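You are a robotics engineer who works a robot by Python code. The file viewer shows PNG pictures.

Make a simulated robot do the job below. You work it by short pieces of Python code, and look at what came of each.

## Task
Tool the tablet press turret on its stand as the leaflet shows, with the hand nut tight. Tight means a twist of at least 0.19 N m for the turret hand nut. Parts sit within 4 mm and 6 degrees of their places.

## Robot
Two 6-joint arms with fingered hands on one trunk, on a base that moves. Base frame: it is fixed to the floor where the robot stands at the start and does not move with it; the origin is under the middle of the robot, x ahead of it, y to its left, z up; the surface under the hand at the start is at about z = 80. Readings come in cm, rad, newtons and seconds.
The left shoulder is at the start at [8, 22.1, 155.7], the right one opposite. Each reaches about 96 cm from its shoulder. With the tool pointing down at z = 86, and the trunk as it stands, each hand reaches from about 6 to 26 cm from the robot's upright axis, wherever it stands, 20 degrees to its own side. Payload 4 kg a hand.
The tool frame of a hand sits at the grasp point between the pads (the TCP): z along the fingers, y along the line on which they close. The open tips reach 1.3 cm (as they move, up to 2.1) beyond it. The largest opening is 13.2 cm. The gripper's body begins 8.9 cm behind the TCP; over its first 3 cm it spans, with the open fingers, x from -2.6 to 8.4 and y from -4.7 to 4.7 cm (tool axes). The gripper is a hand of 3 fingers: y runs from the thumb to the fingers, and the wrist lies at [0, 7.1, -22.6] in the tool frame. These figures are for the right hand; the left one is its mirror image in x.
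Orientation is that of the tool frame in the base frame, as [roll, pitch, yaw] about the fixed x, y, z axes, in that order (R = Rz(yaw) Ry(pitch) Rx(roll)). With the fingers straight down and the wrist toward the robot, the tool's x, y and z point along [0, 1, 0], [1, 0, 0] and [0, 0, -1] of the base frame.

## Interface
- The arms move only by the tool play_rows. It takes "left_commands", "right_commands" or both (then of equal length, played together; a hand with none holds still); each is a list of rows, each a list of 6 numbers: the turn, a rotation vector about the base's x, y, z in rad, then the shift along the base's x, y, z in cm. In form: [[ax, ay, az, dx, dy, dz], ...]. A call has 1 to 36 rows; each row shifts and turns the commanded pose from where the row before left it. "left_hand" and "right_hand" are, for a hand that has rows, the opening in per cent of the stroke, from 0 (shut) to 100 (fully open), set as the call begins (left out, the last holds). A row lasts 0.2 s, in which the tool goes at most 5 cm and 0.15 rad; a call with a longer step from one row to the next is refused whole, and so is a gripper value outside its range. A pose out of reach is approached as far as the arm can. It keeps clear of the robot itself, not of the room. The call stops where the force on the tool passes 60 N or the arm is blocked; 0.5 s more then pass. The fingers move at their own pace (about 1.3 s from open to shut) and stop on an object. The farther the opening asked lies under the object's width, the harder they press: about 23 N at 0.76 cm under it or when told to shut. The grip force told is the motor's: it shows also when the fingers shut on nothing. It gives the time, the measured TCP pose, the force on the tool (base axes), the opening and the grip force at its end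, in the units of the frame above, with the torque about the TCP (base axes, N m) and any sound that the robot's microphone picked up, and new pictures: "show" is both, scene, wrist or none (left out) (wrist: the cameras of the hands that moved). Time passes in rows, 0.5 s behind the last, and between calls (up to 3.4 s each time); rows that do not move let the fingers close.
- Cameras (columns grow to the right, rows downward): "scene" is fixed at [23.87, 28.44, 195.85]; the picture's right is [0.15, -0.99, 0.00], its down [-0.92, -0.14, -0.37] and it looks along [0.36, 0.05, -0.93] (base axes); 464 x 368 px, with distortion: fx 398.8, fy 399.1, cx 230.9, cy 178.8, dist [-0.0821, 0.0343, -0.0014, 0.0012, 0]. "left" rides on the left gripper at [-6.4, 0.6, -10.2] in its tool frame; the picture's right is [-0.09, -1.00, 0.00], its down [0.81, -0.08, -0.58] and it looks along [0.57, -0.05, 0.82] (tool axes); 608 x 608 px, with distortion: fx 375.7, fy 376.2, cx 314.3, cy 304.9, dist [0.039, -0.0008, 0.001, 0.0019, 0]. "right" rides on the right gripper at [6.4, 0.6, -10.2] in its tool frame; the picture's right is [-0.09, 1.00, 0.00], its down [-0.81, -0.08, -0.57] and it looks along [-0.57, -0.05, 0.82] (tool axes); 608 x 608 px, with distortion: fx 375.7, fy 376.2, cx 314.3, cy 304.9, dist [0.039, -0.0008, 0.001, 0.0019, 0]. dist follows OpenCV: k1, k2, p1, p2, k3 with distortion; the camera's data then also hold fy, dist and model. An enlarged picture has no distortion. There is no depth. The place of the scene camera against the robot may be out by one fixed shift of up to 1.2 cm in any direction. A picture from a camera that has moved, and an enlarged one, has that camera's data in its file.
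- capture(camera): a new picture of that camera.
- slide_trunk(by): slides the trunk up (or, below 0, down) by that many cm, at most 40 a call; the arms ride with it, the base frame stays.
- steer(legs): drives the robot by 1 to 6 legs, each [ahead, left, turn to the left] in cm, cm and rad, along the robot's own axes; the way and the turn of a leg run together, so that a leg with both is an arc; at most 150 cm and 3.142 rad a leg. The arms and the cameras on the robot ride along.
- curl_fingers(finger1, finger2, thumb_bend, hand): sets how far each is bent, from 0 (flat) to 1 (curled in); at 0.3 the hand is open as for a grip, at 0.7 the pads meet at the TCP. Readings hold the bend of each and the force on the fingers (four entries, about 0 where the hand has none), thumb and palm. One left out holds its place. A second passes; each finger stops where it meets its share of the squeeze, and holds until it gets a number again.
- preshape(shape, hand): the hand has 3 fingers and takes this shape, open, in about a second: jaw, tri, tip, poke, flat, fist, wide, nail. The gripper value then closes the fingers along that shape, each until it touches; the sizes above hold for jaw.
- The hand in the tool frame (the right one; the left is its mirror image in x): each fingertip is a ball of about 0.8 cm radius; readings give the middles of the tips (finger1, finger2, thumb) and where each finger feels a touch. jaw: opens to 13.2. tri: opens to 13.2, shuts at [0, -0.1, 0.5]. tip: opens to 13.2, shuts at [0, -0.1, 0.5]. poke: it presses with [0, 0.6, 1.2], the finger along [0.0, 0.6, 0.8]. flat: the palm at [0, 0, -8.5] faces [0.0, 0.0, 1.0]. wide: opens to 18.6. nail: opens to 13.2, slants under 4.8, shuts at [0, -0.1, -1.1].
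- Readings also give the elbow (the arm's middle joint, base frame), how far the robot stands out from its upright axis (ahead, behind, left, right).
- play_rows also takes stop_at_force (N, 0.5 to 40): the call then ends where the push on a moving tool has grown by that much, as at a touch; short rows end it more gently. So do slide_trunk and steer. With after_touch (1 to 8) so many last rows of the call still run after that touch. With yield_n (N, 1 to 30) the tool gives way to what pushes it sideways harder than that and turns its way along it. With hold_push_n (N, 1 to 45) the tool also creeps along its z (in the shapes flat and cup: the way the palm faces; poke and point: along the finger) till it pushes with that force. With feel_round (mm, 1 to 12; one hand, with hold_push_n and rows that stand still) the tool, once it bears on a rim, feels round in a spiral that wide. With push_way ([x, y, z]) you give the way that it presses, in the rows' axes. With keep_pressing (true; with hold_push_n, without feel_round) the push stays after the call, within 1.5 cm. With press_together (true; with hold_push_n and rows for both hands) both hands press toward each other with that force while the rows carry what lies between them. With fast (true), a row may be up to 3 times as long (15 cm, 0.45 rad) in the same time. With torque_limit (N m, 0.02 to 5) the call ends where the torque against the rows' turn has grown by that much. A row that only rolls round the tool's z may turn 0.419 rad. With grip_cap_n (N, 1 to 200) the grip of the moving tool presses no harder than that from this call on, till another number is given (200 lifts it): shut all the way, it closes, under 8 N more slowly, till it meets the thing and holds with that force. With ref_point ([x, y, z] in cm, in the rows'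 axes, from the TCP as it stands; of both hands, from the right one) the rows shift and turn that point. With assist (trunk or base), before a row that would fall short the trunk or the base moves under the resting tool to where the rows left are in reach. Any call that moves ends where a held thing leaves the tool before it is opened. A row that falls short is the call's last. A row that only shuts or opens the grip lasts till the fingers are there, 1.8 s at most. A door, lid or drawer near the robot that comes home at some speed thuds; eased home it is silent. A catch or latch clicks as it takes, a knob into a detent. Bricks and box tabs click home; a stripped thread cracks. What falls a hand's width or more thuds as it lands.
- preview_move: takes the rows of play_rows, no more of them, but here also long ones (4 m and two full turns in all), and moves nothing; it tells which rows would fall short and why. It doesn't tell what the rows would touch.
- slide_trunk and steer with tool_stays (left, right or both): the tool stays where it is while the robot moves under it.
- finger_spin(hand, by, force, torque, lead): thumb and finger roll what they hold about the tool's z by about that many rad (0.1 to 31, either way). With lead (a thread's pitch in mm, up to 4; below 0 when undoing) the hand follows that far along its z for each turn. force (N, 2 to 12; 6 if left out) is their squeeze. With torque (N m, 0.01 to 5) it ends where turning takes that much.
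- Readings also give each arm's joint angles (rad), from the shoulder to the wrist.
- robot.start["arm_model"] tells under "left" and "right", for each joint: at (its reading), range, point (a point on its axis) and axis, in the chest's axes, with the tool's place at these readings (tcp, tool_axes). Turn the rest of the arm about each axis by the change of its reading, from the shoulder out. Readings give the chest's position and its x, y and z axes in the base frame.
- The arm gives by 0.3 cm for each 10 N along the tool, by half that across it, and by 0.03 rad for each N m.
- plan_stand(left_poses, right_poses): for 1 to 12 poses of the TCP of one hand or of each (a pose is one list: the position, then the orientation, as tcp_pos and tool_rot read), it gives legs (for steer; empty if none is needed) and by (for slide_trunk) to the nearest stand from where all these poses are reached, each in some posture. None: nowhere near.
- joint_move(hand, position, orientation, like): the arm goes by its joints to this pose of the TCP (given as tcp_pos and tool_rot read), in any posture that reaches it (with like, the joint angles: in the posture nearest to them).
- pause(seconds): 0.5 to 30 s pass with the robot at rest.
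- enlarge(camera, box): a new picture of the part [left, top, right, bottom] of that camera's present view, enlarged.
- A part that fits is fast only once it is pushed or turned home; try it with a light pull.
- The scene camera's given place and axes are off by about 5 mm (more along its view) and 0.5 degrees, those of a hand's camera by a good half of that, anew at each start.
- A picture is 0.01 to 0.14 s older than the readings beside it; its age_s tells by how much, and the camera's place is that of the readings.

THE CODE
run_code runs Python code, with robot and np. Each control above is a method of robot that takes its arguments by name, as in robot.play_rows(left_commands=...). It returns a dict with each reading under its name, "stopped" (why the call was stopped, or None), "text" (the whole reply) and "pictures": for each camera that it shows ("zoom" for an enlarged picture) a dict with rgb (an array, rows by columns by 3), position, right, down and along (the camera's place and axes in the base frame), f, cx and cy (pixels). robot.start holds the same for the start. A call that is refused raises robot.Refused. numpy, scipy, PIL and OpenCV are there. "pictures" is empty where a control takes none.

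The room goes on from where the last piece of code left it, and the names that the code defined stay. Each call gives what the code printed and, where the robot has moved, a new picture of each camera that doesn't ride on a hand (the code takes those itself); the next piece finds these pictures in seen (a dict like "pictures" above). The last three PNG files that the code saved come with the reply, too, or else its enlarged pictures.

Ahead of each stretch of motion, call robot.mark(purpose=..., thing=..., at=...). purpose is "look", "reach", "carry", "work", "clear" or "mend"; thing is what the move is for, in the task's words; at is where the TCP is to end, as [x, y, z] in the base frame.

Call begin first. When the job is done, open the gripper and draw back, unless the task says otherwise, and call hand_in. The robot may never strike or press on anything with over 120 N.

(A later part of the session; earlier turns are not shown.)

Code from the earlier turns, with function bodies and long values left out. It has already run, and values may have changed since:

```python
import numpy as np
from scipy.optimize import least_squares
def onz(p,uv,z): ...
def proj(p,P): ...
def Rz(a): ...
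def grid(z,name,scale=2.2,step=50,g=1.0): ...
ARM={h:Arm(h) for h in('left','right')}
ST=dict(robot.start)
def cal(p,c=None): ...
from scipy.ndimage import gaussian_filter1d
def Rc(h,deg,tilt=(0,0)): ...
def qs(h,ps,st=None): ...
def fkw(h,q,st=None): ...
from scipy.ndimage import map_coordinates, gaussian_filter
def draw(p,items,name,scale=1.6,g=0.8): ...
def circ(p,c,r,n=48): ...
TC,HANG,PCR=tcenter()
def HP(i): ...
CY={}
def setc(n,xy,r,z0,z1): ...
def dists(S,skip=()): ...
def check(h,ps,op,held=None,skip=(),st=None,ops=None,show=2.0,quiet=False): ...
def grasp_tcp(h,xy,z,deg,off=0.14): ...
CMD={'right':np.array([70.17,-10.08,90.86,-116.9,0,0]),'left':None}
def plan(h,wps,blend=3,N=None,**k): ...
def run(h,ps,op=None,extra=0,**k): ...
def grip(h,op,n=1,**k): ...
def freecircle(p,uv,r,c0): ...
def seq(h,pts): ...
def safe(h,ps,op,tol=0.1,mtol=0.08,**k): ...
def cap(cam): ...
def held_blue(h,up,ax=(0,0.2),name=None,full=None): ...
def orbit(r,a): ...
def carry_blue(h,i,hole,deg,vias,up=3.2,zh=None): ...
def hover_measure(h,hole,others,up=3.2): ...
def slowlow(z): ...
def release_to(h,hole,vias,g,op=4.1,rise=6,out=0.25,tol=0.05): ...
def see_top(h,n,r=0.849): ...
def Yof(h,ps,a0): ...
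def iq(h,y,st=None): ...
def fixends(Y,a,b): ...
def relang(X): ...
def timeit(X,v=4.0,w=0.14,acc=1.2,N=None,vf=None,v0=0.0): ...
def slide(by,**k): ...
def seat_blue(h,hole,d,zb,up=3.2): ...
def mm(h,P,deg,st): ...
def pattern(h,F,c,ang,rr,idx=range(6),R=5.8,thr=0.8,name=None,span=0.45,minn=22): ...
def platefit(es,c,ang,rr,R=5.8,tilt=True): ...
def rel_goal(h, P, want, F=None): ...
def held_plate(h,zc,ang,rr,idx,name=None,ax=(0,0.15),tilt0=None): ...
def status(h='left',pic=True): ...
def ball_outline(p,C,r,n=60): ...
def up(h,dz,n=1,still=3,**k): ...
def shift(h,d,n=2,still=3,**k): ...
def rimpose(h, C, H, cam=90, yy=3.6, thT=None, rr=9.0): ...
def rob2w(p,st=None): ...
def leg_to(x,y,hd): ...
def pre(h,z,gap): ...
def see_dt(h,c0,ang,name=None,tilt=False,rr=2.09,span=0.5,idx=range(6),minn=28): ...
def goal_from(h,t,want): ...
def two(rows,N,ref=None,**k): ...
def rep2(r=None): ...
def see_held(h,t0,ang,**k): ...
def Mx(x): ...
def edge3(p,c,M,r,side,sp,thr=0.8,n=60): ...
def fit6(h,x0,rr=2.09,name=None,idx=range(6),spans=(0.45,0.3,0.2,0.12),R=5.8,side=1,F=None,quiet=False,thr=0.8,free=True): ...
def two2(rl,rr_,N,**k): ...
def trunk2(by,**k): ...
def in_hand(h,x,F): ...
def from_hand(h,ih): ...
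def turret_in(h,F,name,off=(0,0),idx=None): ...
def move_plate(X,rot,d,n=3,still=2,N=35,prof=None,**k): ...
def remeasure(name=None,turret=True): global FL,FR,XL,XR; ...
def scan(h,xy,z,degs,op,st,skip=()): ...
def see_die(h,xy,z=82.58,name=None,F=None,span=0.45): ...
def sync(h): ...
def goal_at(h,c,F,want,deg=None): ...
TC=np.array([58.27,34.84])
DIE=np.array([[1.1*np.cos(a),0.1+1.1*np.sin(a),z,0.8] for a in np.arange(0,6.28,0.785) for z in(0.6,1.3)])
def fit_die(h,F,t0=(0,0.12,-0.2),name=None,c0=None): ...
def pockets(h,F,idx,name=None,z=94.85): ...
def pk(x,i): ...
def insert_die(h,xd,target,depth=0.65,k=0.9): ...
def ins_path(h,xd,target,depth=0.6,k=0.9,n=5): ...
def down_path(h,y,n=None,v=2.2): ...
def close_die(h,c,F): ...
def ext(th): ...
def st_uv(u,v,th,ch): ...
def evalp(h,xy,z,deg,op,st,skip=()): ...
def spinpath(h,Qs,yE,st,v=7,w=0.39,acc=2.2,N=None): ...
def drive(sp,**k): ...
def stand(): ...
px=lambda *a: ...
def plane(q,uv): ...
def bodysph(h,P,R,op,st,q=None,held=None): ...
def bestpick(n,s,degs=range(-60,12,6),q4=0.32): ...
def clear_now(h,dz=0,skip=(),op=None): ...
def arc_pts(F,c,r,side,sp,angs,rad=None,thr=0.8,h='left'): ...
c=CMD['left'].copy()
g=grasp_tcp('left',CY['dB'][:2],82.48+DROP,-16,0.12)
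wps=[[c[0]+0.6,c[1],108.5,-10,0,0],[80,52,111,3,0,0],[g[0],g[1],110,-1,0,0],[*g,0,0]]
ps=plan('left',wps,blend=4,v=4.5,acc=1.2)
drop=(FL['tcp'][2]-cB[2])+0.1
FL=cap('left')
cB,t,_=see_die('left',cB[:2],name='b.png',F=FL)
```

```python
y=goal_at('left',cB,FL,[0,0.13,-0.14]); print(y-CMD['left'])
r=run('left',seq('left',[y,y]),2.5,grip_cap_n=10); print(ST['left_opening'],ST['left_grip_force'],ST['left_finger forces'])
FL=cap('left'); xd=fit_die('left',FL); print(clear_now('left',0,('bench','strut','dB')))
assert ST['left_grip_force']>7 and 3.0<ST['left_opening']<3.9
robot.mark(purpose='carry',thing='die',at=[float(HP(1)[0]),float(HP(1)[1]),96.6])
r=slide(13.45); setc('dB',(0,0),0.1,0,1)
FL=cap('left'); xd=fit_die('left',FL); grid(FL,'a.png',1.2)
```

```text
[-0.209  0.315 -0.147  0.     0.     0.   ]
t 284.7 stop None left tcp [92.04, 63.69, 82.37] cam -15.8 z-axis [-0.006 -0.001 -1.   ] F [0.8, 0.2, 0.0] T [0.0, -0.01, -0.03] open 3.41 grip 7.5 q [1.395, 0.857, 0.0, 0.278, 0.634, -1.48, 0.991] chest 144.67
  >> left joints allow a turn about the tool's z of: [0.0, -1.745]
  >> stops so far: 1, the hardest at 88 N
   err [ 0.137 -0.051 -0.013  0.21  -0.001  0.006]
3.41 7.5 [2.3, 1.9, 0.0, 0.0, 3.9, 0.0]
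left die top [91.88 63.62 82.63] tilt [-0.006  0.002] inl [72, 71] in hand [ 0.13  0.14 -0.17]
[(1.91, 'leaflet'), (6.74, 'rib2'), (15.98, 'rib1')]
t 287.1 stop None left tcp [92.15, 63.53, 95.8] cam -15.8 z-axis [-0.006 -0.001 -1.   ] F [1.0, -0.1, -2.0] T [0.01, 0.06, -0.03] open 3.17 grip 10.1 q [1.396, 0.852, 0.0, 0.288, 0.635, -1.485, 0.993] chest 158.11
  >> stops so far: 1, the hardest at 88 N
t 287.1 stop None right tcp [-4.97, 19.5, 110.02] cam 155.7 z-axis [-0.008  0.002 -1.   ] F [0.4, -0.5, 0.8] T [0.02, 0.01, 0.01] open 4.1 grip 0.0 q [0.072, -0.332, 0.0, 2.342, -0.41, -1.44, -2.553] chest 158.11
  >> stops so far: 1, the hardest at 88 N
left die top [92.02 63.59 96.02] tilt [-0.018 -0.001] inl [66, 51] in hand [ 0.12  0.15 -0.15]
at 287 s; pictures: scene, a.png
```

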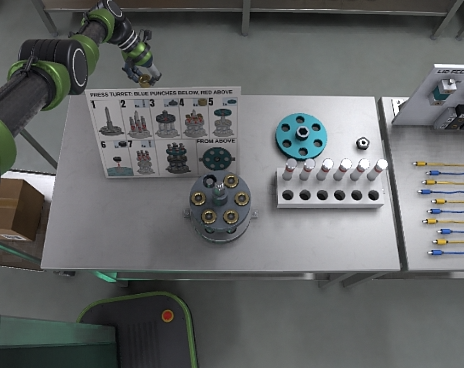

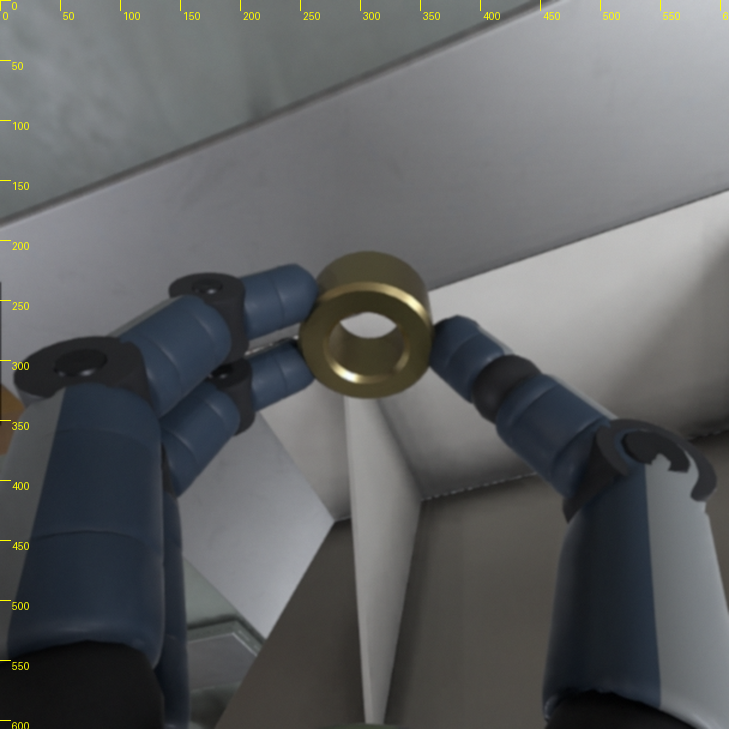

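```python
st=stand(); print(scan('left',HP(1),96.4,range(0,65,5),4.1,st))
print(DIE)
c=CMD['left'].copy()
for deg in (20,25,30):
    R=Rc('left',deg); t=np.array([0.12,0.15,-0.15]); g=np.r_[HP(1)-(R@t)[:2],98.2,deg]
    wps=[[c[0],c[1],111,2,0,0],[80,52,112,8,0,0],[g[0]+0.8,g[1]+0.5,109,deg,0,0],[*g,0,0]]
    ps=plan('left',wps,blend=4,v=4.2,acc=1.0); print(deg,len(ps),end=' '); check('left',ps,3.3,held=DIE,show=3)
```

```text
0:0.72/0.2D2 5:0.77/0.1D2 10:0.76/0.1D2 15:0.68/0.1D2 20:0.58/0.2D2 25:0.47/0.3dt 30:0.35/0.3dt 35:0.23/0.2D0 40:0.11/0.2D0 45:-0.02/0.1D0 50:-0.12/0.1D0 55:0.01/0.2D0 60:0.14/0.2D0
[[ 1.1    0.1    0.6    0.8  ]
 [ 1.1    0.1    1.3    0.8  ]
 [ 0.778  0.878  0.6    0.8  ]
 [ 0.778  0.878  1.3    0.8  ]
 [ 0.001  1.2    0.6    0.8  ]
 [ 0.001  1.2    1.3    0.8  ]
 [-0.777  0.879  0.6    0.8  ]
 [-0.777  0.879  1.3    0.8  ]
 [-1.1    0.102  0.6    0.8  ]
 [-1.1    0.102  1.3    0.8  ]
 [-0.779 -0.676  0.6    0.8  ]
 [-0.779 -0.676  1.3    0.8  ]
 [-0.003 -1.     0.6    0.8  ]
 [-0.003 -1.     1.3    0.8  ]
 [ 0.776 -0.68   0.6    0.8  ]
 [ 0.776 -0.68   1.3    0.8  ]]
20 23 left rows 22 joint margin 0.16 at 8.0 elbow min 0.46 max joint step 0.19 near: {'dt': (1.25, 22.0), 'D2': (1.68, 22.0), 'D0': (1.85, 22.0), 'dthub': (1.96, 22.0), 'stud': (2.47, 22.0), 'hex': (2.72, 22.0)}
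25 23 left rows 22 joint margin 0.16 at 8.0 elbow min 0.46 max joint step 0.19 near: {'dt': (1.25, 22.0), 'D2': (1.75, 22.0), 'D0': (1.77, 22.0), 'dthub': (1.94, 22.0), 'stud': (2.36, 22.0), 'hex': (2.69, 22.0)}
30 23 left rows 22 joint margin 0.16 at 8.0 elbow min 0.46 max joint step 0.19 near: {'dt': (1.25, 22.0), 'D0': (1.71, 22.0), 'D2': (1.83, 22.0), 'dthub': (1.92, 22.0), 'stud': (2.28, 22.0), 'hex': (2.68, 22.0)}
at 287 s; pictures: none, as the robot has not moved
```

```python
deg=25; R=Rc('left',deg); g=np.r_[HP(1)-(R@t)[:2],98.2,deg]
wps=[[c[0],c[1],111,2,0,0],[80,52,112,8,0,0],[g[0]+0.8,g[1]+0.5,109,deg,0,0],[*g,0,0]]
ps=plan('left',wps,blend=4,v=4.2,acc=1.0); safe('left',ps,3.3,held=DIE)
robot.mark(purpose='carry',thing='die',at=[float(g[0]),float(g[1]),96.6])
r=run('left',ps)
FL=cap('left'); xd=fit_die('left',FL,t0=(0.12,0.15,-0.15))
items=[circ(FL,np.r_[HP(1),94.87],2.09)]+[circ(FL,np.r_[HP(i)[:2],95.7],1.74) for i in (0,2,3,4,5)]
draw(FL,items,'a.png',1.6)
```

```text
left rows 22 joint margin 0.16 at 8.0 elbow min 0.46 max joint step 0.19 near: {'dt': (1.25, 22.0), 'D2': (1.75, 22.0), 'D0': (1.77, 22.0), 'dthub': (1.94, 22.0)}
t 292.1 stop None left tcp [63.07, 38.15, 98.08] cam 24.8 z-axis [-0.    -0.002 -1.   ] F [-0.2, 0.1, -1.4] T [0.01, 0.02, 0.01] open 3.09 grip 9.7 q [0.661, -0.182, 0.0, 1.871, 0.38, -1.093, 2.534] chest 158.08
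  >> left joints allow a turn about the tool's z of: [1.396, -0.349]
  >> stops so far: 1, the hardest at 88 N
   err [ 0.092 -0.219 -0.12  -0.214 -0.002  0.   ]
left die top [62.98 38.08 98.34] tilt [-0.011  0.02 ] inl [67, 70] in hand [ 0.09  0.09 -0.09]
at 292 s; pictures: scene, a.png
```

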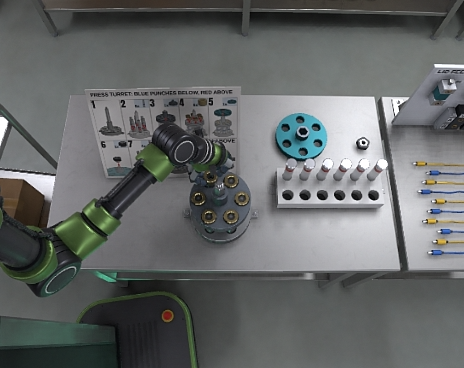

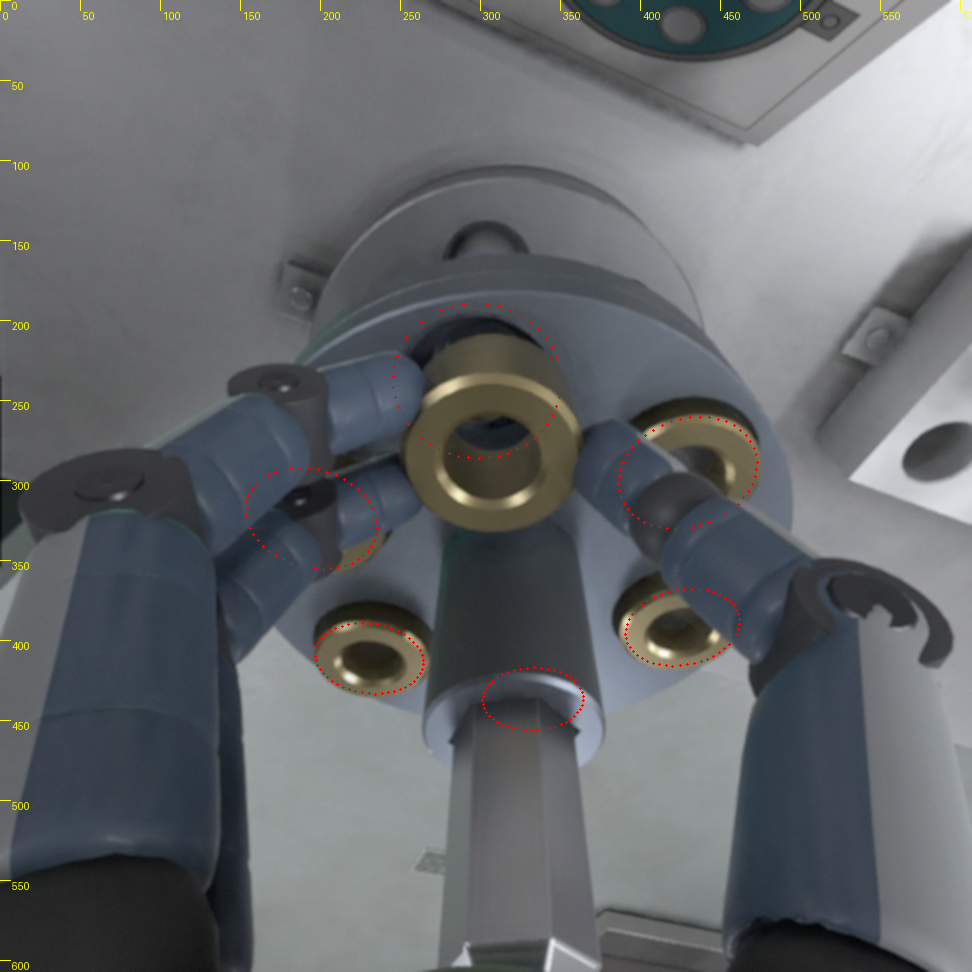

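```python
p4,uv4=arc_pts(FL,np.r_[HP(5),95.75],1.74,-1,0.25,[(-180,180)]); c4=freecircle(p4,uv4,1.74,np.r_[HP(5),95.8]); print(np.round(c4,2),HP(5))
zt=c4[2]-0.83
p2,uv2=arc_pts(FL,np.r_[HP(1)+[-0.1,-0.05],zt],2.09,1,0.25,[(-25,100)]); draw(p2,[uv2],'a.png',1.4,g=0.6)
P=onz(cal(p2),uv2,zt)[:,:2]; s=least_squares(lambda x:np.linalg.norm(P-x,axis=1)-2.09,HP(1),loss='cauchy',f_scale=0.02); tg=np.r_[s.x,zt]; print(np.round(tg,2),np.round(np.median(np.abs(s.fun)),3),'dist',np.linalg.norm(tg[:2]-c4[:2]),'delta',np.round(tg-xd[:3],2))
draw(p2,[uv2,circ(p2,tg,2.09)],'a.png',1.4,g=0.6)
```

```text
[52.78 36.85 95.79] [52.872 36.961]
[62.59 38.4  94.96] 0.02 dist 9.924481119385495 delta [-0.4   0.31 -3.38]
at 292 s; pictures: a.png
```

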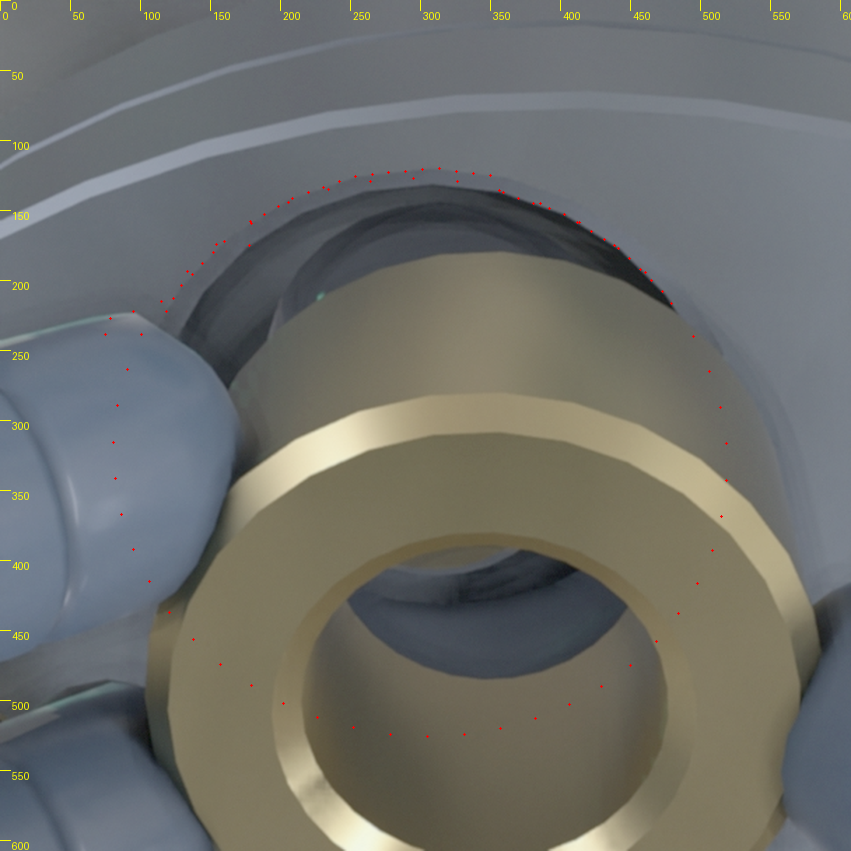

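```python
def edge_max(p,c,r,sp,angs,sign=0,n=40):
    q=cal(p); img=gaussian_filter(p['rgb'].astype(float).mean(2),0.9); pts=[]
    for a in np.radians(np.linspace(*angs,n)):
        d=np.array([np.cos(a),np.sin(a),0]); e=proj(q,np.array([c+d*(r-sp),c+d*(r+sp)])); m=max(8,int(np.linalg.norm(e[1]-e[0])*4)); uv=np.linspace(e[0],e[1],m)
        pr=map_coordinates(img,[uv[:,1],uv[:,0]],order=1); g=gaussian_filter1d(np.gradient(pr),1.5); g=g*sign if sign else np.abs(g); i=np.argmax(g)
        if 0<i<m-1: pts.append(uv[i])
    return np.array(pts)
c0=np.r_[62.67,38.33,zt-0.14]; uv=edge_max(p2,c0,1.95,0.22,(-25,85),sign=1)
P=onz(cal(p2),uv,c0[2])[:,:2]
for rr in (1.93,1.95,1.98):
    s=least_squares(lambda x:np.linalg.norm(P-x,axis=1)-rr,HP(1),loss='cauchy',f_scale=0.02); print(rr,np.round(s.x,2),np.round(np.median(np.abs(s.fun)),3),np.linalg.norm(s.x-c4[:2]))
s=least_squares(lambda x:np.linalg.norm(P-x,axis=1)-1.95,HP(1),loss='cauchy',f_scale=0.02); tg=np.r_[s.x,zt]
draw(p2,[uv,circ(p2,tg,2.09)],'a.png',1.4,g=0.6); print('delta',np.round(tg-xd[:3],2), 'pattern est',c4[:2]+HP(1)-HP(5))
```

```text
1.93 [62.7  38.34] 0.003 10.029744403385198
1.95 [62.68 38.33] 0.003 10.008223061997946
1.98 [62.65 38.31] 0.006 9.976211138770509
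delta [-0.3   0.25 -3.38] pattern est [62.719 38.34 ]
at 292 s; pictures: a.png
```

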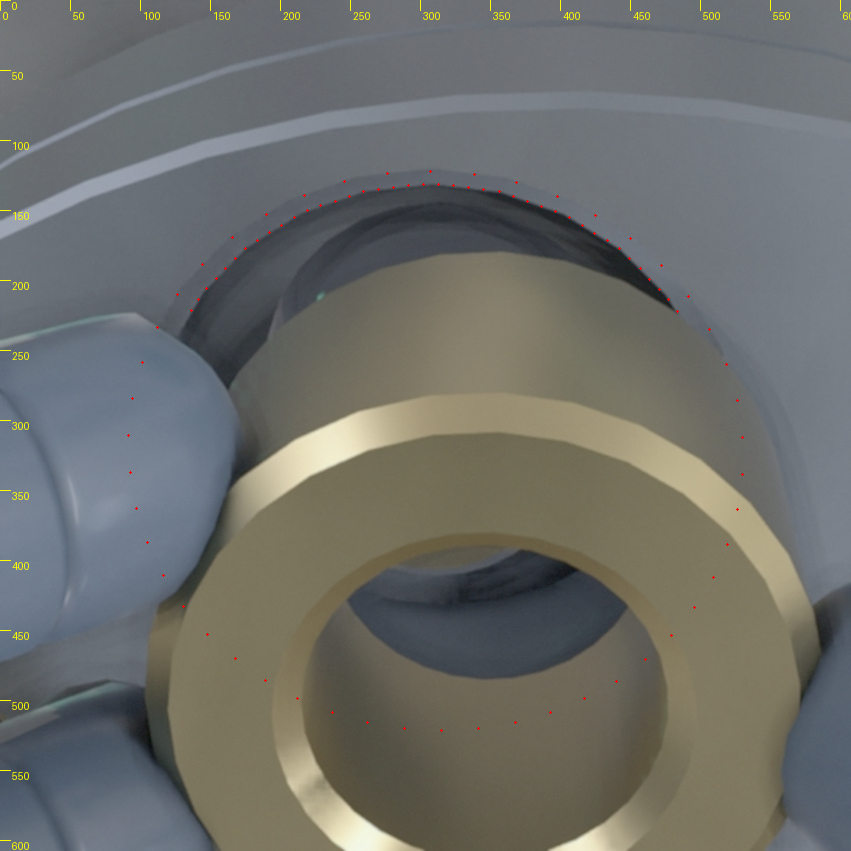

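```python
tg=np.r_[62.68,38.345,zt]
ps=ins_path('left',xd,tg,depth=0.6,k=0.7); 
robot.mark(purpose='carry',thing='die',at=[float(v) for v in ps.Y[-1][:3]])
r=run('left',ps,stop_at_force=5)
FL=cap('left'); xd2=fit_die('left',FL,t0=(0.1,0.12,-0.1))
p4,uv4=arc_pts(FL,np.r_[HP(5),95.75],1.74,-1,0.25,[(-180,180)]); c4=freecircle(p4,uv4,1.74,np.r_[HP(5),95.8]); print(np.round(c4,2),'die top above seated',xd2[2]-c4[2],'rel',xd2[:2]-c4[:2]-(HP(1)-HP(5)))
grid(FL,'a.png',1.2)
```

```text
t 293.6 stop None left tcp [62.75, 38.48, 96.58] cam 24.9 z-axis [ 0.008  0.01  -1.   ] F [0.9, 0.6, -1.5] T [-0.02, 0.01, 0.0] open 3.08 grip 9.7 q [0.651, -0.192, 0.0, 1.834, 0.37, -1.044, 2.524] chest 158.08
  >> left joints allow a turn about the tool's z of: [1.571, -0.349]
  >> stops so far: 1, the hardest at 88 N
   err [ 0.074 -0.149  0.061 -0.098  0.002  0.006]
left die top [62.67 38.35 96.62] tilt [0.006 0.001] inl [65, 70] in hand [ 0.09  0.09 -0.09]
[52.77 36.88 95.72] die top above seated 0.898217568970054 rel [-0.032 -0.028]
at 294 s; pictures: scene, a.png
```

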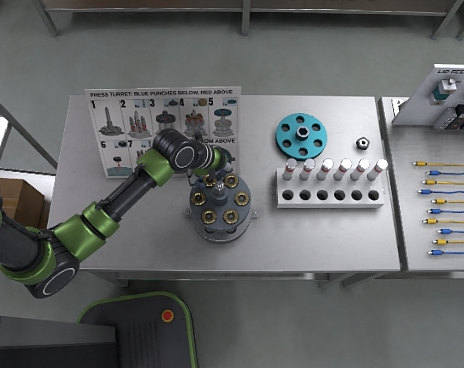

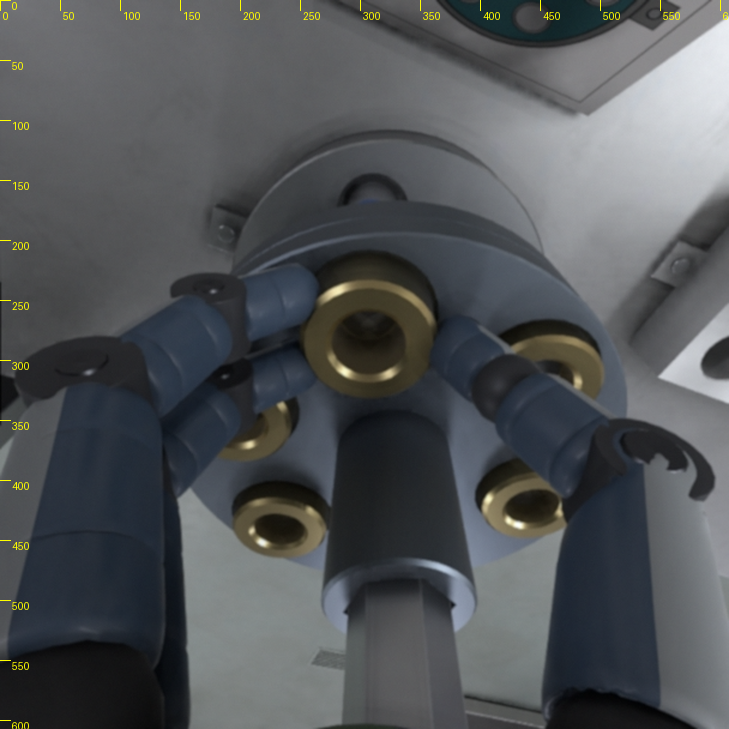

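```python
robot.mark(purpose='clear',thing='die',at=[float(v) for v in CMD['left'][:3]])
r=grip('left',4.1)
FL=cap('left'); xd3=fit_die('left',FL,c0=np.r_[xd2[:2],c4[2]]); grid(FL,'a.png',1.2)
p4,uv4=arc_pts(FL,np.r_[HP(5),95.75],1.74,-1,0.25,[(-180,180)]); c4=freecircle(p4,uv4,1.74,np.r_[HP(5),95.8]); print(np.round(c4,2))
setc('D1',HP(1),1.9,94,95.7)
```

```text
t 294.6 stop None left tcp [62.74, 38.45, 96.63] cam 24.9 z-axis [ 0.008  0.01  -1.   ] F [0.4, -0.1, 0.2] T [-0.01, -0.03, 0.01] open 3.99 grip 0.0 q [0.651, -0.192, 0.0, 1.834, 0.37, -1.045, 2.524] chest 158.08
  >> left joints allow a turn about the tool's z of: [1.571, -0.349]
  >> stops so far: 1, the hardest at 88 N
   tips [[-1.19, 2.77, 0.46], [1.13, 2.82, 0.5], [0.07, -2.86, 0.44]] ff [0.0, 0.0, 0.1, 0.1, 0.0, 0.1] meanF [0.32, 0.2, -0.39]
left die top [62.73 38.39 95.74] tilt [-0.    -0.001] inl [72, 65] in hand [0.03 0.14 0.87]
[52.8  36.88 95.75]
at 295 s; pictures: scene, a.png
```

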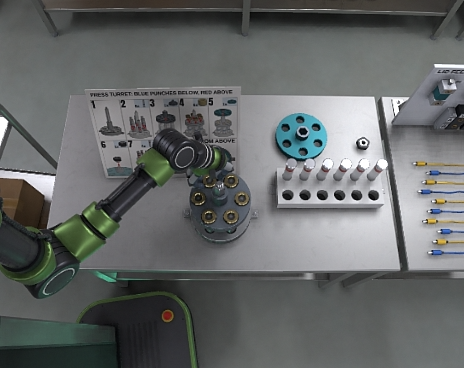

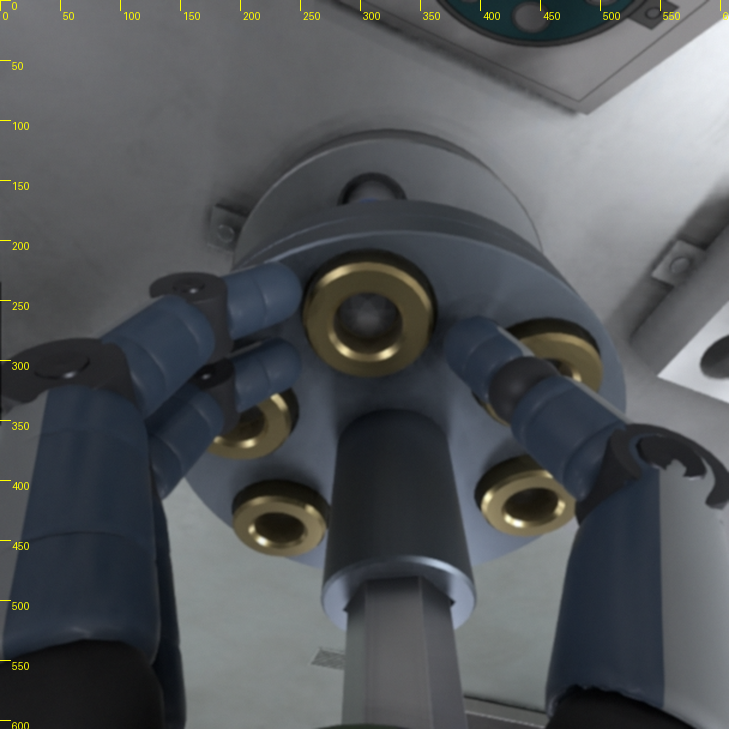

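```python
from PIL import Image
for nm,box in (('a.png',[98,138,172,180]),('b.png',[160,135,242,180]),('c.png',[84,86,164,142])):
    r=robot.enlarge(camera='scene',box=box); im=Image.fromarray(r['pictures']['zoom']['rgb']); im=im.resize((im.width*2,im.height*2),Image.LANCZOS); im.save(nm)
import glob,os
print([f for f in glob.glob('*.png') if not f[0].isdigit()][:80])
```

```text
['r.png', 'left2.png', 'a.png', 'c.png', 's.png', 'd2.png', 'left_c.png', 'z1.png', 'd.png', 'l.png', 'ab.png', 'right_c.png', 'left.png', 'o2.png', 'z2.png', 'o.png', 'b.png', 'right.png']
at 295 s; pictures: a.png, b.png, c.png
```

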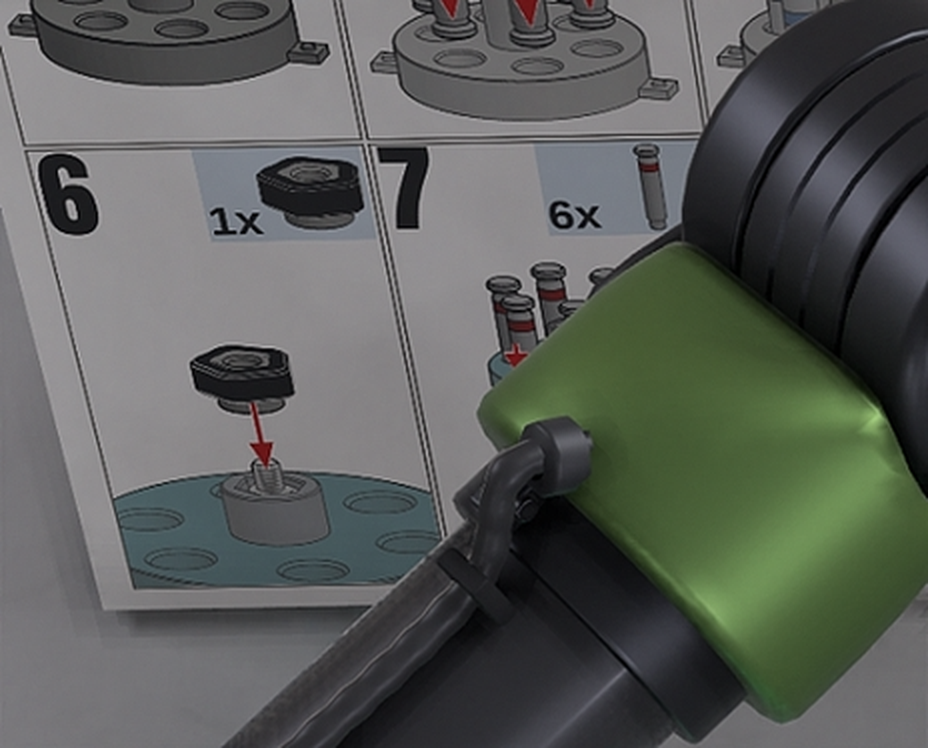

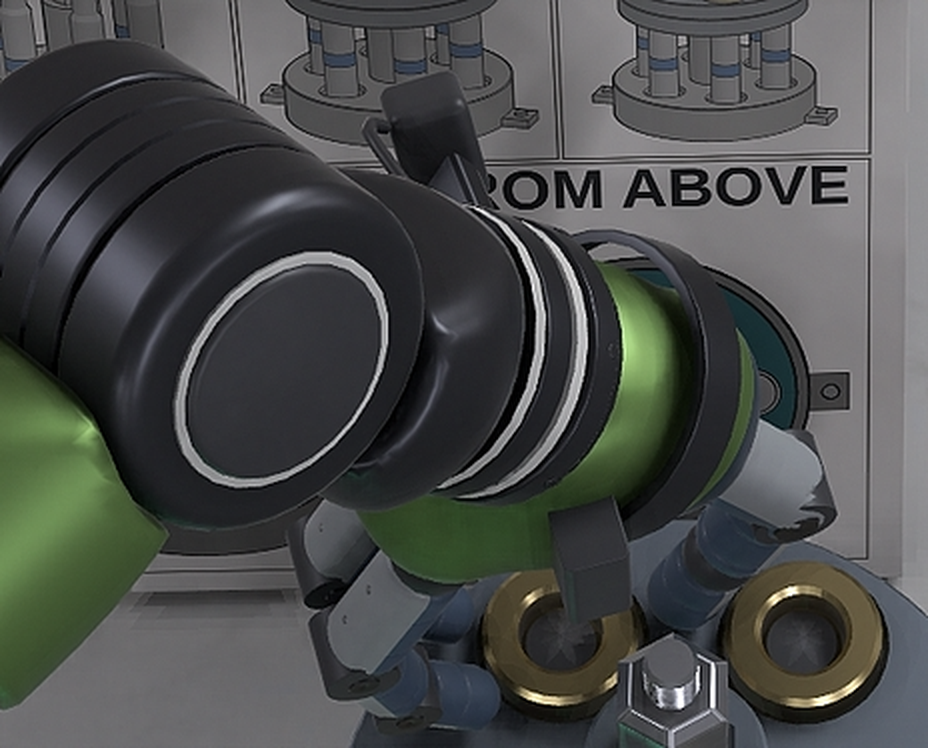

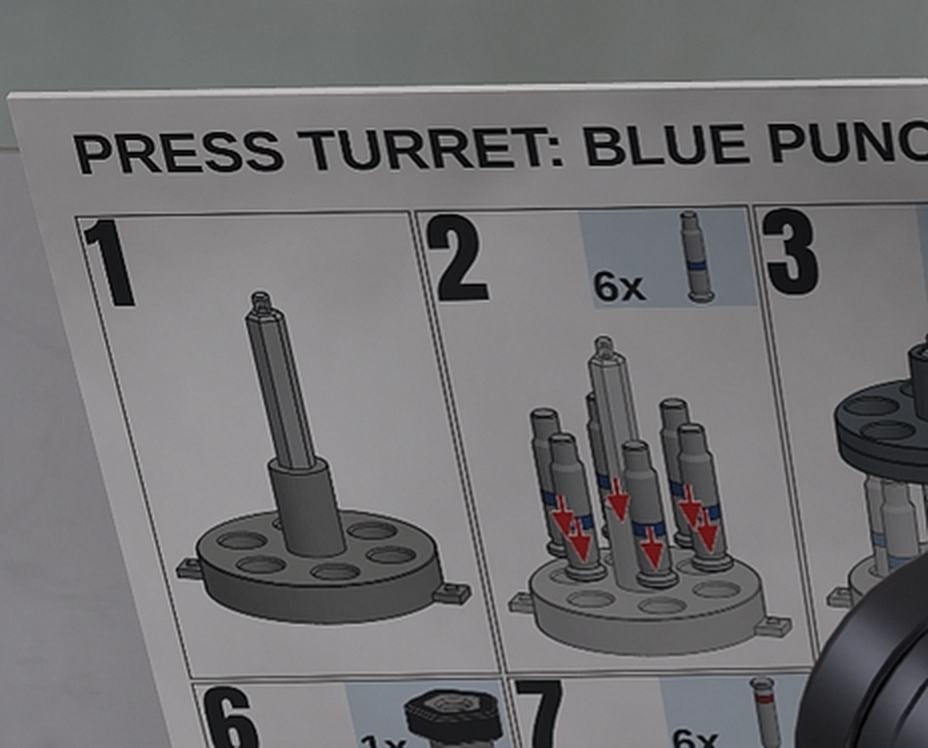

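```python
def rng(h,xy,z,st,degs=np.arange(-270,90,10),mm=0.15,q4=0.3):
    ok=[]
    for d in degs:
        s=ARM[h].solve(np.r_[xy[:2],z],Rc(h,d),st)
        ok.append(s is not None and ARM[h].margin(s[0])>mm and s[0][3]>q4)
    out=[];a=None
    for d,o in zip(degs,ok):
        if o and a is None:a=d
        if not o and a is not None: out.append((int(a),int(d-(degs[1]-degs[0]))));a=None
    if a is not None: out.append((int(a),int(degs[-1])))
    return out
import time
t0=time.time()
for u,v,th in ((14,12,0),(20,12,0),(23,15,0),(23,22,0),(20,22,0),(17,22,0),(20,30,0)):
    print('stand',u,v,th)
    for ch in (158,150):
        s=st_uv(u,v,th,ch)
        print('  ',ch,'r0',rng('right',CY['r0'],93,s),'r5',rng('right',CY['r5'],93,s),'TC117',rng('right',TC,117,s),'TC107',rng('right',TC,107,s))
print(time.time()-t0)
```

```text
stand 14 12 0
   158 r0 [(-180, -80), (-50, 60)] r5 [(-230, -110), (-80, 40)] TC117 [(-110, -60), (-20, 30)] TC107 [(-130, -60), (-20, 50)]
   150 r0 [(-170, -80), (-50, 40)] r5 [(-200, -110), (-80, 10)] TC117 [(-90, -70), (-10, 10)] TC107 [(-110, -60), (-20, 30)]
stand 20 12 0
   158 r0 [(-180, -80), (-50, 60)] r5 [(-210, -110), (-80, 20)] TC117 [(-100, -60), (-10, 30)] TC107 [(-120, -50), (-20, 50)]
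   150 r0 [(-160, -80), (-40, 30)] r5 [(-190, -110), (-80, 0)] TC117 [(-80, -60), (-10, 0)] TC107 [(-100, -60), (-10, 30)]
stand 23 15 0
   158 r0 [(-180, -80), (-50, 50)] r5 [(-210, -110), (-80, 10)] TC117 [(-90, -60), (-10, 20)] TC107 [(-120, -50), (-20, 40)]
   150 r0 [(-160, -80), (-50, 30)] r5 [(-190, -120), (-80, -10)] TC117 [(-70, -60), (-10, -10)] TC107 [(-100, -60), (-10, 30)]
stand 23 22 0
   158 r0 [(-180, -90), (-60, 40)] r5 [(-230, -120), (-90, 10)] TC117 [(-100, -70), (-20, 10)] TC107 [(-120, -60), (-20, 30)]
   150 r0 [(-160, -90), (-60, 20)] r5 [(-200, -120), (-90, -10)] TC117 [] TC107 [(-100, -60), (-20, 20)]
stand 20 22 0
   158 r0 [(-190, -90), (-60, 40)] r5 [(-240, -120), (-90, 30)] TC117 [(-100, -70), (-20, 10)] TC107 [(-120, -60), (-30, 30)]
   150 r0 [(-170, -90), (-60, 20)] r5 [(-200, -120), (-90, -10)] TC117 [(-70, -70), (-20, -20)] TC107 [(-110, -70), (-20, 20)]
stand 17 22 0
   158 r0 [(-200, -90), (-60, 50)] r5 [(-240, -120), (-90, 30)] TC117 [(-100, -70), (-20, 10)] TC107 [(-130, -70), (-30, 30)]
   150 r0 [(-170, -90), (-60, 20)] r5 [(-210, -120), (-90, 0)] TC117 [(-80, -70), (-20, -20)] TC107 [(-110, -70), (-20, 20)]
stand 20 30 0
   158 r0 [(-200, -100), (-70, 30)] r5 [(-240, -130), (-100, 10)] TC117 [(-110, -80), (-30, 0)] TC107 [(-130, -70), (-40, 20)]
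   150 r0 [(-180, -100), (-70, 10)] r5 [(-220, -130), (-100, -10)] TC117 [] TC107 [(-110, -80), (-30, 0)]
1.6774687767028809
at 295 s; pictures: none, as the robot has not moved
```

```python
CY0={k:v.copy() for k,v in CY.items()}
def future(top=107.5,but=None):
    setc('tealT',TC,8.3,100.55,102.65); setc('tealTh',TC,2.1,100.55,105.7); setc('nutT',TC,2.35,105.7,108.0)
    for i in range(6):
        if i!=but: setc('R%d'%i,HP(i),1.585,96,top)
        else: CY.pop('R%d'%i,None)
def restore():
    CY.clear(); CY.update({k:v.copy() for k,v in CY0.items()})
future(but=2)
hd=np.degrees(HANG[2]) if abs(HANG[2])<7 else HANG[2]
for zt_ in (106.7,107.2,107.7,108.2):
    out=[]
    for rel in range(-180,180,15):
        g=grasp_tcp('right',HP(2),zt_,hd+rel,0.14); S=bodysph('right',g[:3],Rc('right',hd+rel),3.6,stand()); d=dists(S,('leaflet',)); out.append('%d:%.1f'%(rel,min(d.values())))
    print(zt_,' '.join(out))
restore()
```

```text
106.7 -180:-0.4 -165:-0.6 -150:-0.2 -135:-0.6 -120:-1.1 -105:-1.1 -90:-1.0 -75:-1.1 -60:-1.1 -45:-0.6 -30:-0.2 -15:-0.6 0:-0.4 15:-0.3 30:-0.6 45:-0.3 60:-0.2 75:-1.1 90:-1.1 105:-1.1 120:-0.2 135:-0.3 150:-0.6 165:-0.3
107.2 -180:-0.0 -165:-0.1 -150:0.2 -135:-0.3 -120:-0.8 -105:-1.0 -90:-0.6 -75:-1.0 -60:-0.8 -45:-0.3 -30:0.2 -15:-0.1 0:-0.0 15:0.0 30:-0.2 45:0.0 60:-0.2 75:-0.7 90:-1.0 105:-0.7 120:-0.2 135:0.0 150:-0.2 165:0.0
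107.7 -180:0.3 -165:0.2 -150:0.5 -135:-0.1 -120:-0.5 -105:-0.5 -90:-0.4 -75:-0.5 -60:-0.5 -45:-0.1 -30:0.5 -15:0.2 0:0.3 15:0.3 30:0.1 45:0.3 60:0.1 75:-0.5 90:-0.6 105:-0.5 120:0.1 135:0.3 150:0.1 165:0.3
108.2 -180:0.5 -165:0.5 -150:0.7 -135:0.0 -120:-0.4 -105:-0.4 -90:-0.0 -75:-0.4 -60:-0.4 -45:0.0 -30:0.7 -15:0.5 0:0.5 15:0.6 30:0.4 45:0.6 60:0.3 75:-0.3 90:-0.5 105:-0.3 120:0.3 135:0.6 150:0.4 165:0.6
at 295 s; pictures: none, as the robot has not moved
```

```python
def maxch(h,xy,z,s,degs):
    for ch in np.arange(158,124,-2):
        r_=rng(h,xy,z,(*s[:3],ch),degs=np.array(degs),mm=0.2,q4=0.45)
        if r_: return int(ch),r_
dg=np.arange(-200,-50,10)
for u,v,th in ((14,12,0),(17,12,0),(20,12,0),(23,12,0),(17,16,0),(20,18,0),(23,18,0),(20,8,0),(20,8,15),(18,14,15),(17,20,-15),(20,24,-15)):
    s=st_uv(u,v,th,157.7)
    print((u,v,th),'ext',round(u+ext(np.radians(th)),1),'teal',maxch('right',(87.76,13.2),83.75,s,dg),'nut',maxch('right',(88.3,-6.7),81.6,s,dg),'TC117',rng('right',TC,117,s,dg),'TC107',rng('right',TC,107,s,dg),'r0',rng('right',CY['r0'],93,s,dg),'r5',rng('right',CY['r5'],93,s,dg))
```

```text
(14, 12, 0) ext 38.0 teal (144, [(-90, -90), (-60, -60)]) nut (146, [(-100, -100), (-80, -80)]) TC117 [(-110, -60)] TC107 [(-130, -60)] r0 [(-190, -80)] r5 [(-200, -110), (-80, -60)]
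(17, 12, 0) ext 41.0 teal (148, [(-100, -90), (-60, -60)]) nut (150, [(-100, -100)]) TC117 [(-100, -60)] TC107 [(-120, -60)] r0 [(-200, -80)] r5 [(-200, -110), (-80, -60)]
(20, 12, 0) ext 44.0 teal (152, [(-90, -90), (-60, -60)]) nut (152, [(-120, -100), (-80, -60)]) TC117 [(-100, -60)] TC107 [(-120, -60)] r0 [(-180, -80)] r5 [(-200, -110), (-80, -60)]
(23, 12, 0) ext 47.0 teal (156, [(-80, -80), (-60, -60)]) nut (156, [(-110, -100), (-80, -80)]) TC117 [(-90, -60)] TC107 [(-110, -60)] r0 [(-170, -80)] r5 [(-200, -110), (-80, -60)]
(17, 16, 0) ext 41.0 teal (148, [(-110, -90), (-60, -60)]) nut (148, [(-120, -110), (-80, -70)]) TC117 [(-100, -60)] TC107 [(-120, -60)] r0 [(-200, -80)] r5 [(-200, -110), (-80, -60)]
(20, 18, 0) ext 44.0 teal (152, [(-110, -90), (-60, -60)]) nut (150, [(-130, -110), (-80, -60)]) TC117 [(-100, -60)] TC107 [(-120, -60)] r0 [(-190, -90)] r5 [(-200, -120), (-90, -60)]
(23, 18, 0) ext 47.0 teal (156, [(-100, -90), (-60, -60)]) nut (154, [(-120, -110), (-80, -70)]) TC117 [(-90, -60)] TC107 [(-120, -60)] r0 [(-180, -80)] r5 [(-200, -120), (-90, -60)]
(20, 8, 0) ext 44.0 teal (150, [(-100, -80)]) nut (152, [(-120, -100), (-70, -60)]) TC117 [(-100, -60)] TC107 [(-120, -60)] r0 [(-190, -70)] r5 [(-200, -100), (-70, -60)]
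(20, 8, 15) ext 47.7 teal (158, [(-80, -80), (-60, -60)]) nut (158, [(-110, -100), (-80, -70)]) TC117 [(-90, -60)] TC107 [(-110, -60)] r0 [(-170, -70)] r5 [(-200, -110), (-80, -60)]
(18, 14, 15) ext 45.7 teal (156, [(-100, -90), (-60, -60)]) nut (154, [(-130, -110), (-80, -60)]) TC117 [(-90, -60)] TC107 [(-110, -60)] r0 [(-180, -80)] r5 [(-200, -120), (-90, -60)]
(17, 20, -15) ext 44.7 teal (140, [(-100, -90), (-60, -60)]) nut (138, [(-120, -110), (-80, -70)]) TC117 [(-110, -70)] TC107 [(-130, -70)] r0 [(-180, -90), (-60, -60)] r5 [(-190, -110), (-80, -60)]
(20, 24, -15) ext 47.7 teal (144, [(-110, -100), (-70, -60)]) nut (142, [(-120, -110), (-80, -80)]) TC117 [(-110, -70)] TC107 [(-130, -70)] r0 [(-200, -90), (-60, -60)] r5 [(-200, -120), (-90, -60)]
at 295 s; pictures: none, as the robot has not moved
```

```python
SP=st_uv(15,13,0,157.7); s0=stand(); L=leg_to(*SP[:3]); print(L)
c=CMD['left'].copy(); ps=plan('left',[[c[0]+0.3,c[1]+0.3,105,c[3],0,0],[c[0]-1,c[1]+6,114,15,0,0]],blend=3,v=4.5,acc=1.3); check('left',ps,4.1,skip=('D1',))
yL=ps.Y[-1]; relL=Rz(-s0[2])@(yL[:3]-np.r_[s0[:2],0]); relR=Rz(-s0[2])@(CMD['right'][:3]-np.r_[s0[:2],0]); print(relL,relR)
qL=qs('left',[ps[-1]],s0)[0]; qR=np.array(ST['right_joint angles'])
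for f in np.linspace(0,1,11):
    th=L[2]*f; d=Rz(s0[2]+th/2)@np.array([L[0],L[1],0])*f*np.sinc(th/2/np.pi); s=(s0[0]+d[0],s0[1]+d[1],s0[2]+th,s0[3]); u_=s[0]*0.989+s[1]*0.148
    o=[]
    for h,q in(('left',qL),('right',qR)):
        P,R,_=fkw(h,q,s); dd=dists(bodysph(h,P,R,4.1,s,q)); n=min(dd,key=dd.get); o.append((np.round(P).tolist(),n,round(float(dd[n]),1)))
    print(round(f,1),np.round(s[:3],2),'reach',round(u_+ext(s[2]-np.radians(8.53)),1),o)
```

```text
[29.98737689349514, -43.58923619777387, 1.4123737723414047]
left rows 8 joint margin 0.22 at 8.0 elbow min 1.85 max joint step 0.14 near: {'D0': (0.32, 0.0), 'dt': (0.38, 0.0), 'D2': (0.57, 0.0), 'stud': (1.09, 0.0), 'hex': (1.63, 0.0)}
[ 33.55   42.831 114.   ] [ 37.359 -28.341 109.95 ]
0.0 [10.7  63.65 -1.26] reach 46.8 [([62.0, 45.0, 114.0], 'stud', 9.5), ([-5.0, 19.0, 110.0], 'bench', 52.7)]
0.1 [ 7.76 59.26 -1.12] reach 44.9 [([61.0, 48.0, 114.0], 'stud', 11.6), ([-2.0, 13.0, 110.0], 'bench', 50.8)]
0.2 [ 5.47 54.5  -0.98] reach 43.2 [([60.0, 50.0, 114.0], 'stud', 13.8), ([3.0, 8.0, 110.0], 'bench', 48.3)]
0.3 [ 3.86 49.46 -0.84] reach 41.7 [([58.0, 53.0, 114.0], 'stud', 16.1), ([8.0, 3.0, 110.0], 'bench', 45.2)]
0.4 [ 2.99 44.25 -0.7 ] reach 40.5 [([56.0, 55.0, 114.0], 'hex', 18.3), ([13.0, -2.0, 110.0], 'bench', 41.8)]
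0.5 [ 2.85 38.96 -0.56] reach 39.5 [([54.0, 58.0, 114.0], 'hex', 20.5), ([20.0, -5.0, 110.0], 'bench', 38.1)]
0.6 [ 3.47 33.71 -0.42] reach 38.8 [([51.0, 59.0, 114.0], 'hex', 22.7), ([26.0, -7.0, 110.0], 'bench', 34.3)]
0.7 [ 4.81 28.6  -0.27] reach 38.4 [([49.0, 61.0, 114.0], 'D0', 24.7), ([33.0, -9.0, 110.0], 'bench', 30.9)]
0.8 [ 6.86 23.73 -0.13] reach 38.3 [([46.0, 62.0, 114.0], 'D0', 26.4), ([40.0, -9.0, 110.0], 'bench', 28.7)]
0.9 [ 9.58 19.19  0.01] reach 38.5 [([43.0, 62.0, 114.0], 'dt', 27.9), ([47.0, -9.0, 110.0], 'bench', 28.2)]
1.0 [12.9  15.08  0.15] reach 39.0 [([40.0, 62.0, 114.0], 'dt', 29.4), ([54.0, -7.0, 110.0], 'r4', 22.4)]
at 295 s; pictures: none, as the robot has not moved
```

```python
robot.mark(purpose='clear',thing='die',at=[float(v) for v in ps.Y[-1][:3]])
r=run('left',ps)
robot.mark(purpose='reach',thing='teal guide plate',at=[87.8,13.2,83.8])
r=drive(SP); print(r['text'][:600]); print(stand())
for nm,box in (('a.png',[125,138,205,182]),('b.png',[160,135,242,180])):
    r=robot.enlarge(camera='scene',box=box); im=Image.fromarray(r['pictures']['zoom']['rgb']); im=im.resize((im.width*2,im.height*2),Image.LANCZOS); im.save(nm)
```

```text
t 296.7 stop None left tcp [61.83, 44.48, 113.97] cam 15.1 z-axis [-0.002 -0.004 -1.   ] F [-0.2, 0.2, -0.4] T [0.03, 0.03, -0.01] open 4.06 grip 0.1 q [0.855, -0.162, 0.0, 2.332, 0.534, -1.67, 2.436] chest 158.08
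  >> left joints allow a turn about the tool's z of: [0.524, -0.524]
  >> stops so far: 1, the hardest at 88 N
   err [ 0.154 -0.149 -0.03   0.103 -0.004  0.002]
None [13.02, 14.64, 0.154] [ 12.904  15.083   0.149 157.7  ]
t 301.0 stop None right tcp [53.88, -7.65, 109.94] cam -123.1 z-axis [-0.005 -0.006 -1.   ] F [0.3, 0.3, 0.0] T [0.01, 0.0, 0.0] open 4.1 grip 0.0 q [0.068, -0.33, 0.0, 2.344, -0.414, -1.443, -2.55] chest 157.99
  >> stops so far: 1, the hardest at 88 N
  >> cut short: leg 1
   err [-0.153 -0.059 -0.01  -0.168 -0.006  0.005]
t 301.0 stop None left tcp [39.54, 62.33, 114.0] cam 96.3 z-axis [ 0.003 -0.003 -1.   ] F [0.4, -0.1, 0.3] T [0.0, -0.02, -0.02] open 4.06 grip 0.0 q [0.855, -0.162, 0.0, 2.332, 0.534, -1.672, 2.438] chest 157.99
  >> stops so far: 1, the hardest at 88 N
  >> cut short: leg 1
   err [ 0.074  0.151  0.     0.226 -0.003 -0.003]
clock: 301.0
left_tcp_pos: [39.54, 62.33, 114.0]
left_tool_rot: [-3.139, -0.003, -1.46]
left_wrist_force: [0.4, -0.1, 0.3]
left_wrist_torque: [0.0, -0.02, -0.02]
left_opening: 4.06
left_grip_force: 0.0
left_shape: jaw
left_bend: [0.58, 0.58, 0.58]
left_finger forces: [0.1, 0.0, 0.0, 0.1, 0.0, 0.1]
left_fingertips: [[-1.19, 2.77, 0.46], [1.13, 2.82, 0.5], [0.07, -2.86, 0.44]]
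left_joint angles: [0.855, -0.162, 0.0, 2.332, 0.534, -1.672, 2.438]
left_elbow: [16.2, 35.83, 120.49]
right_tcp_pos: [53.88, -7.65, 109.94]
right_tool_rot: [3.141, -0.008, -2.149]
right_wrist_force: [0.3, 0.3, 0.0]
right_
(np.float64(12.785620843373842), np.float64(14.75538661678377), 0.1523908283097877, 157.59)
at 301 s; pictures: scene, a.png, b.png
```

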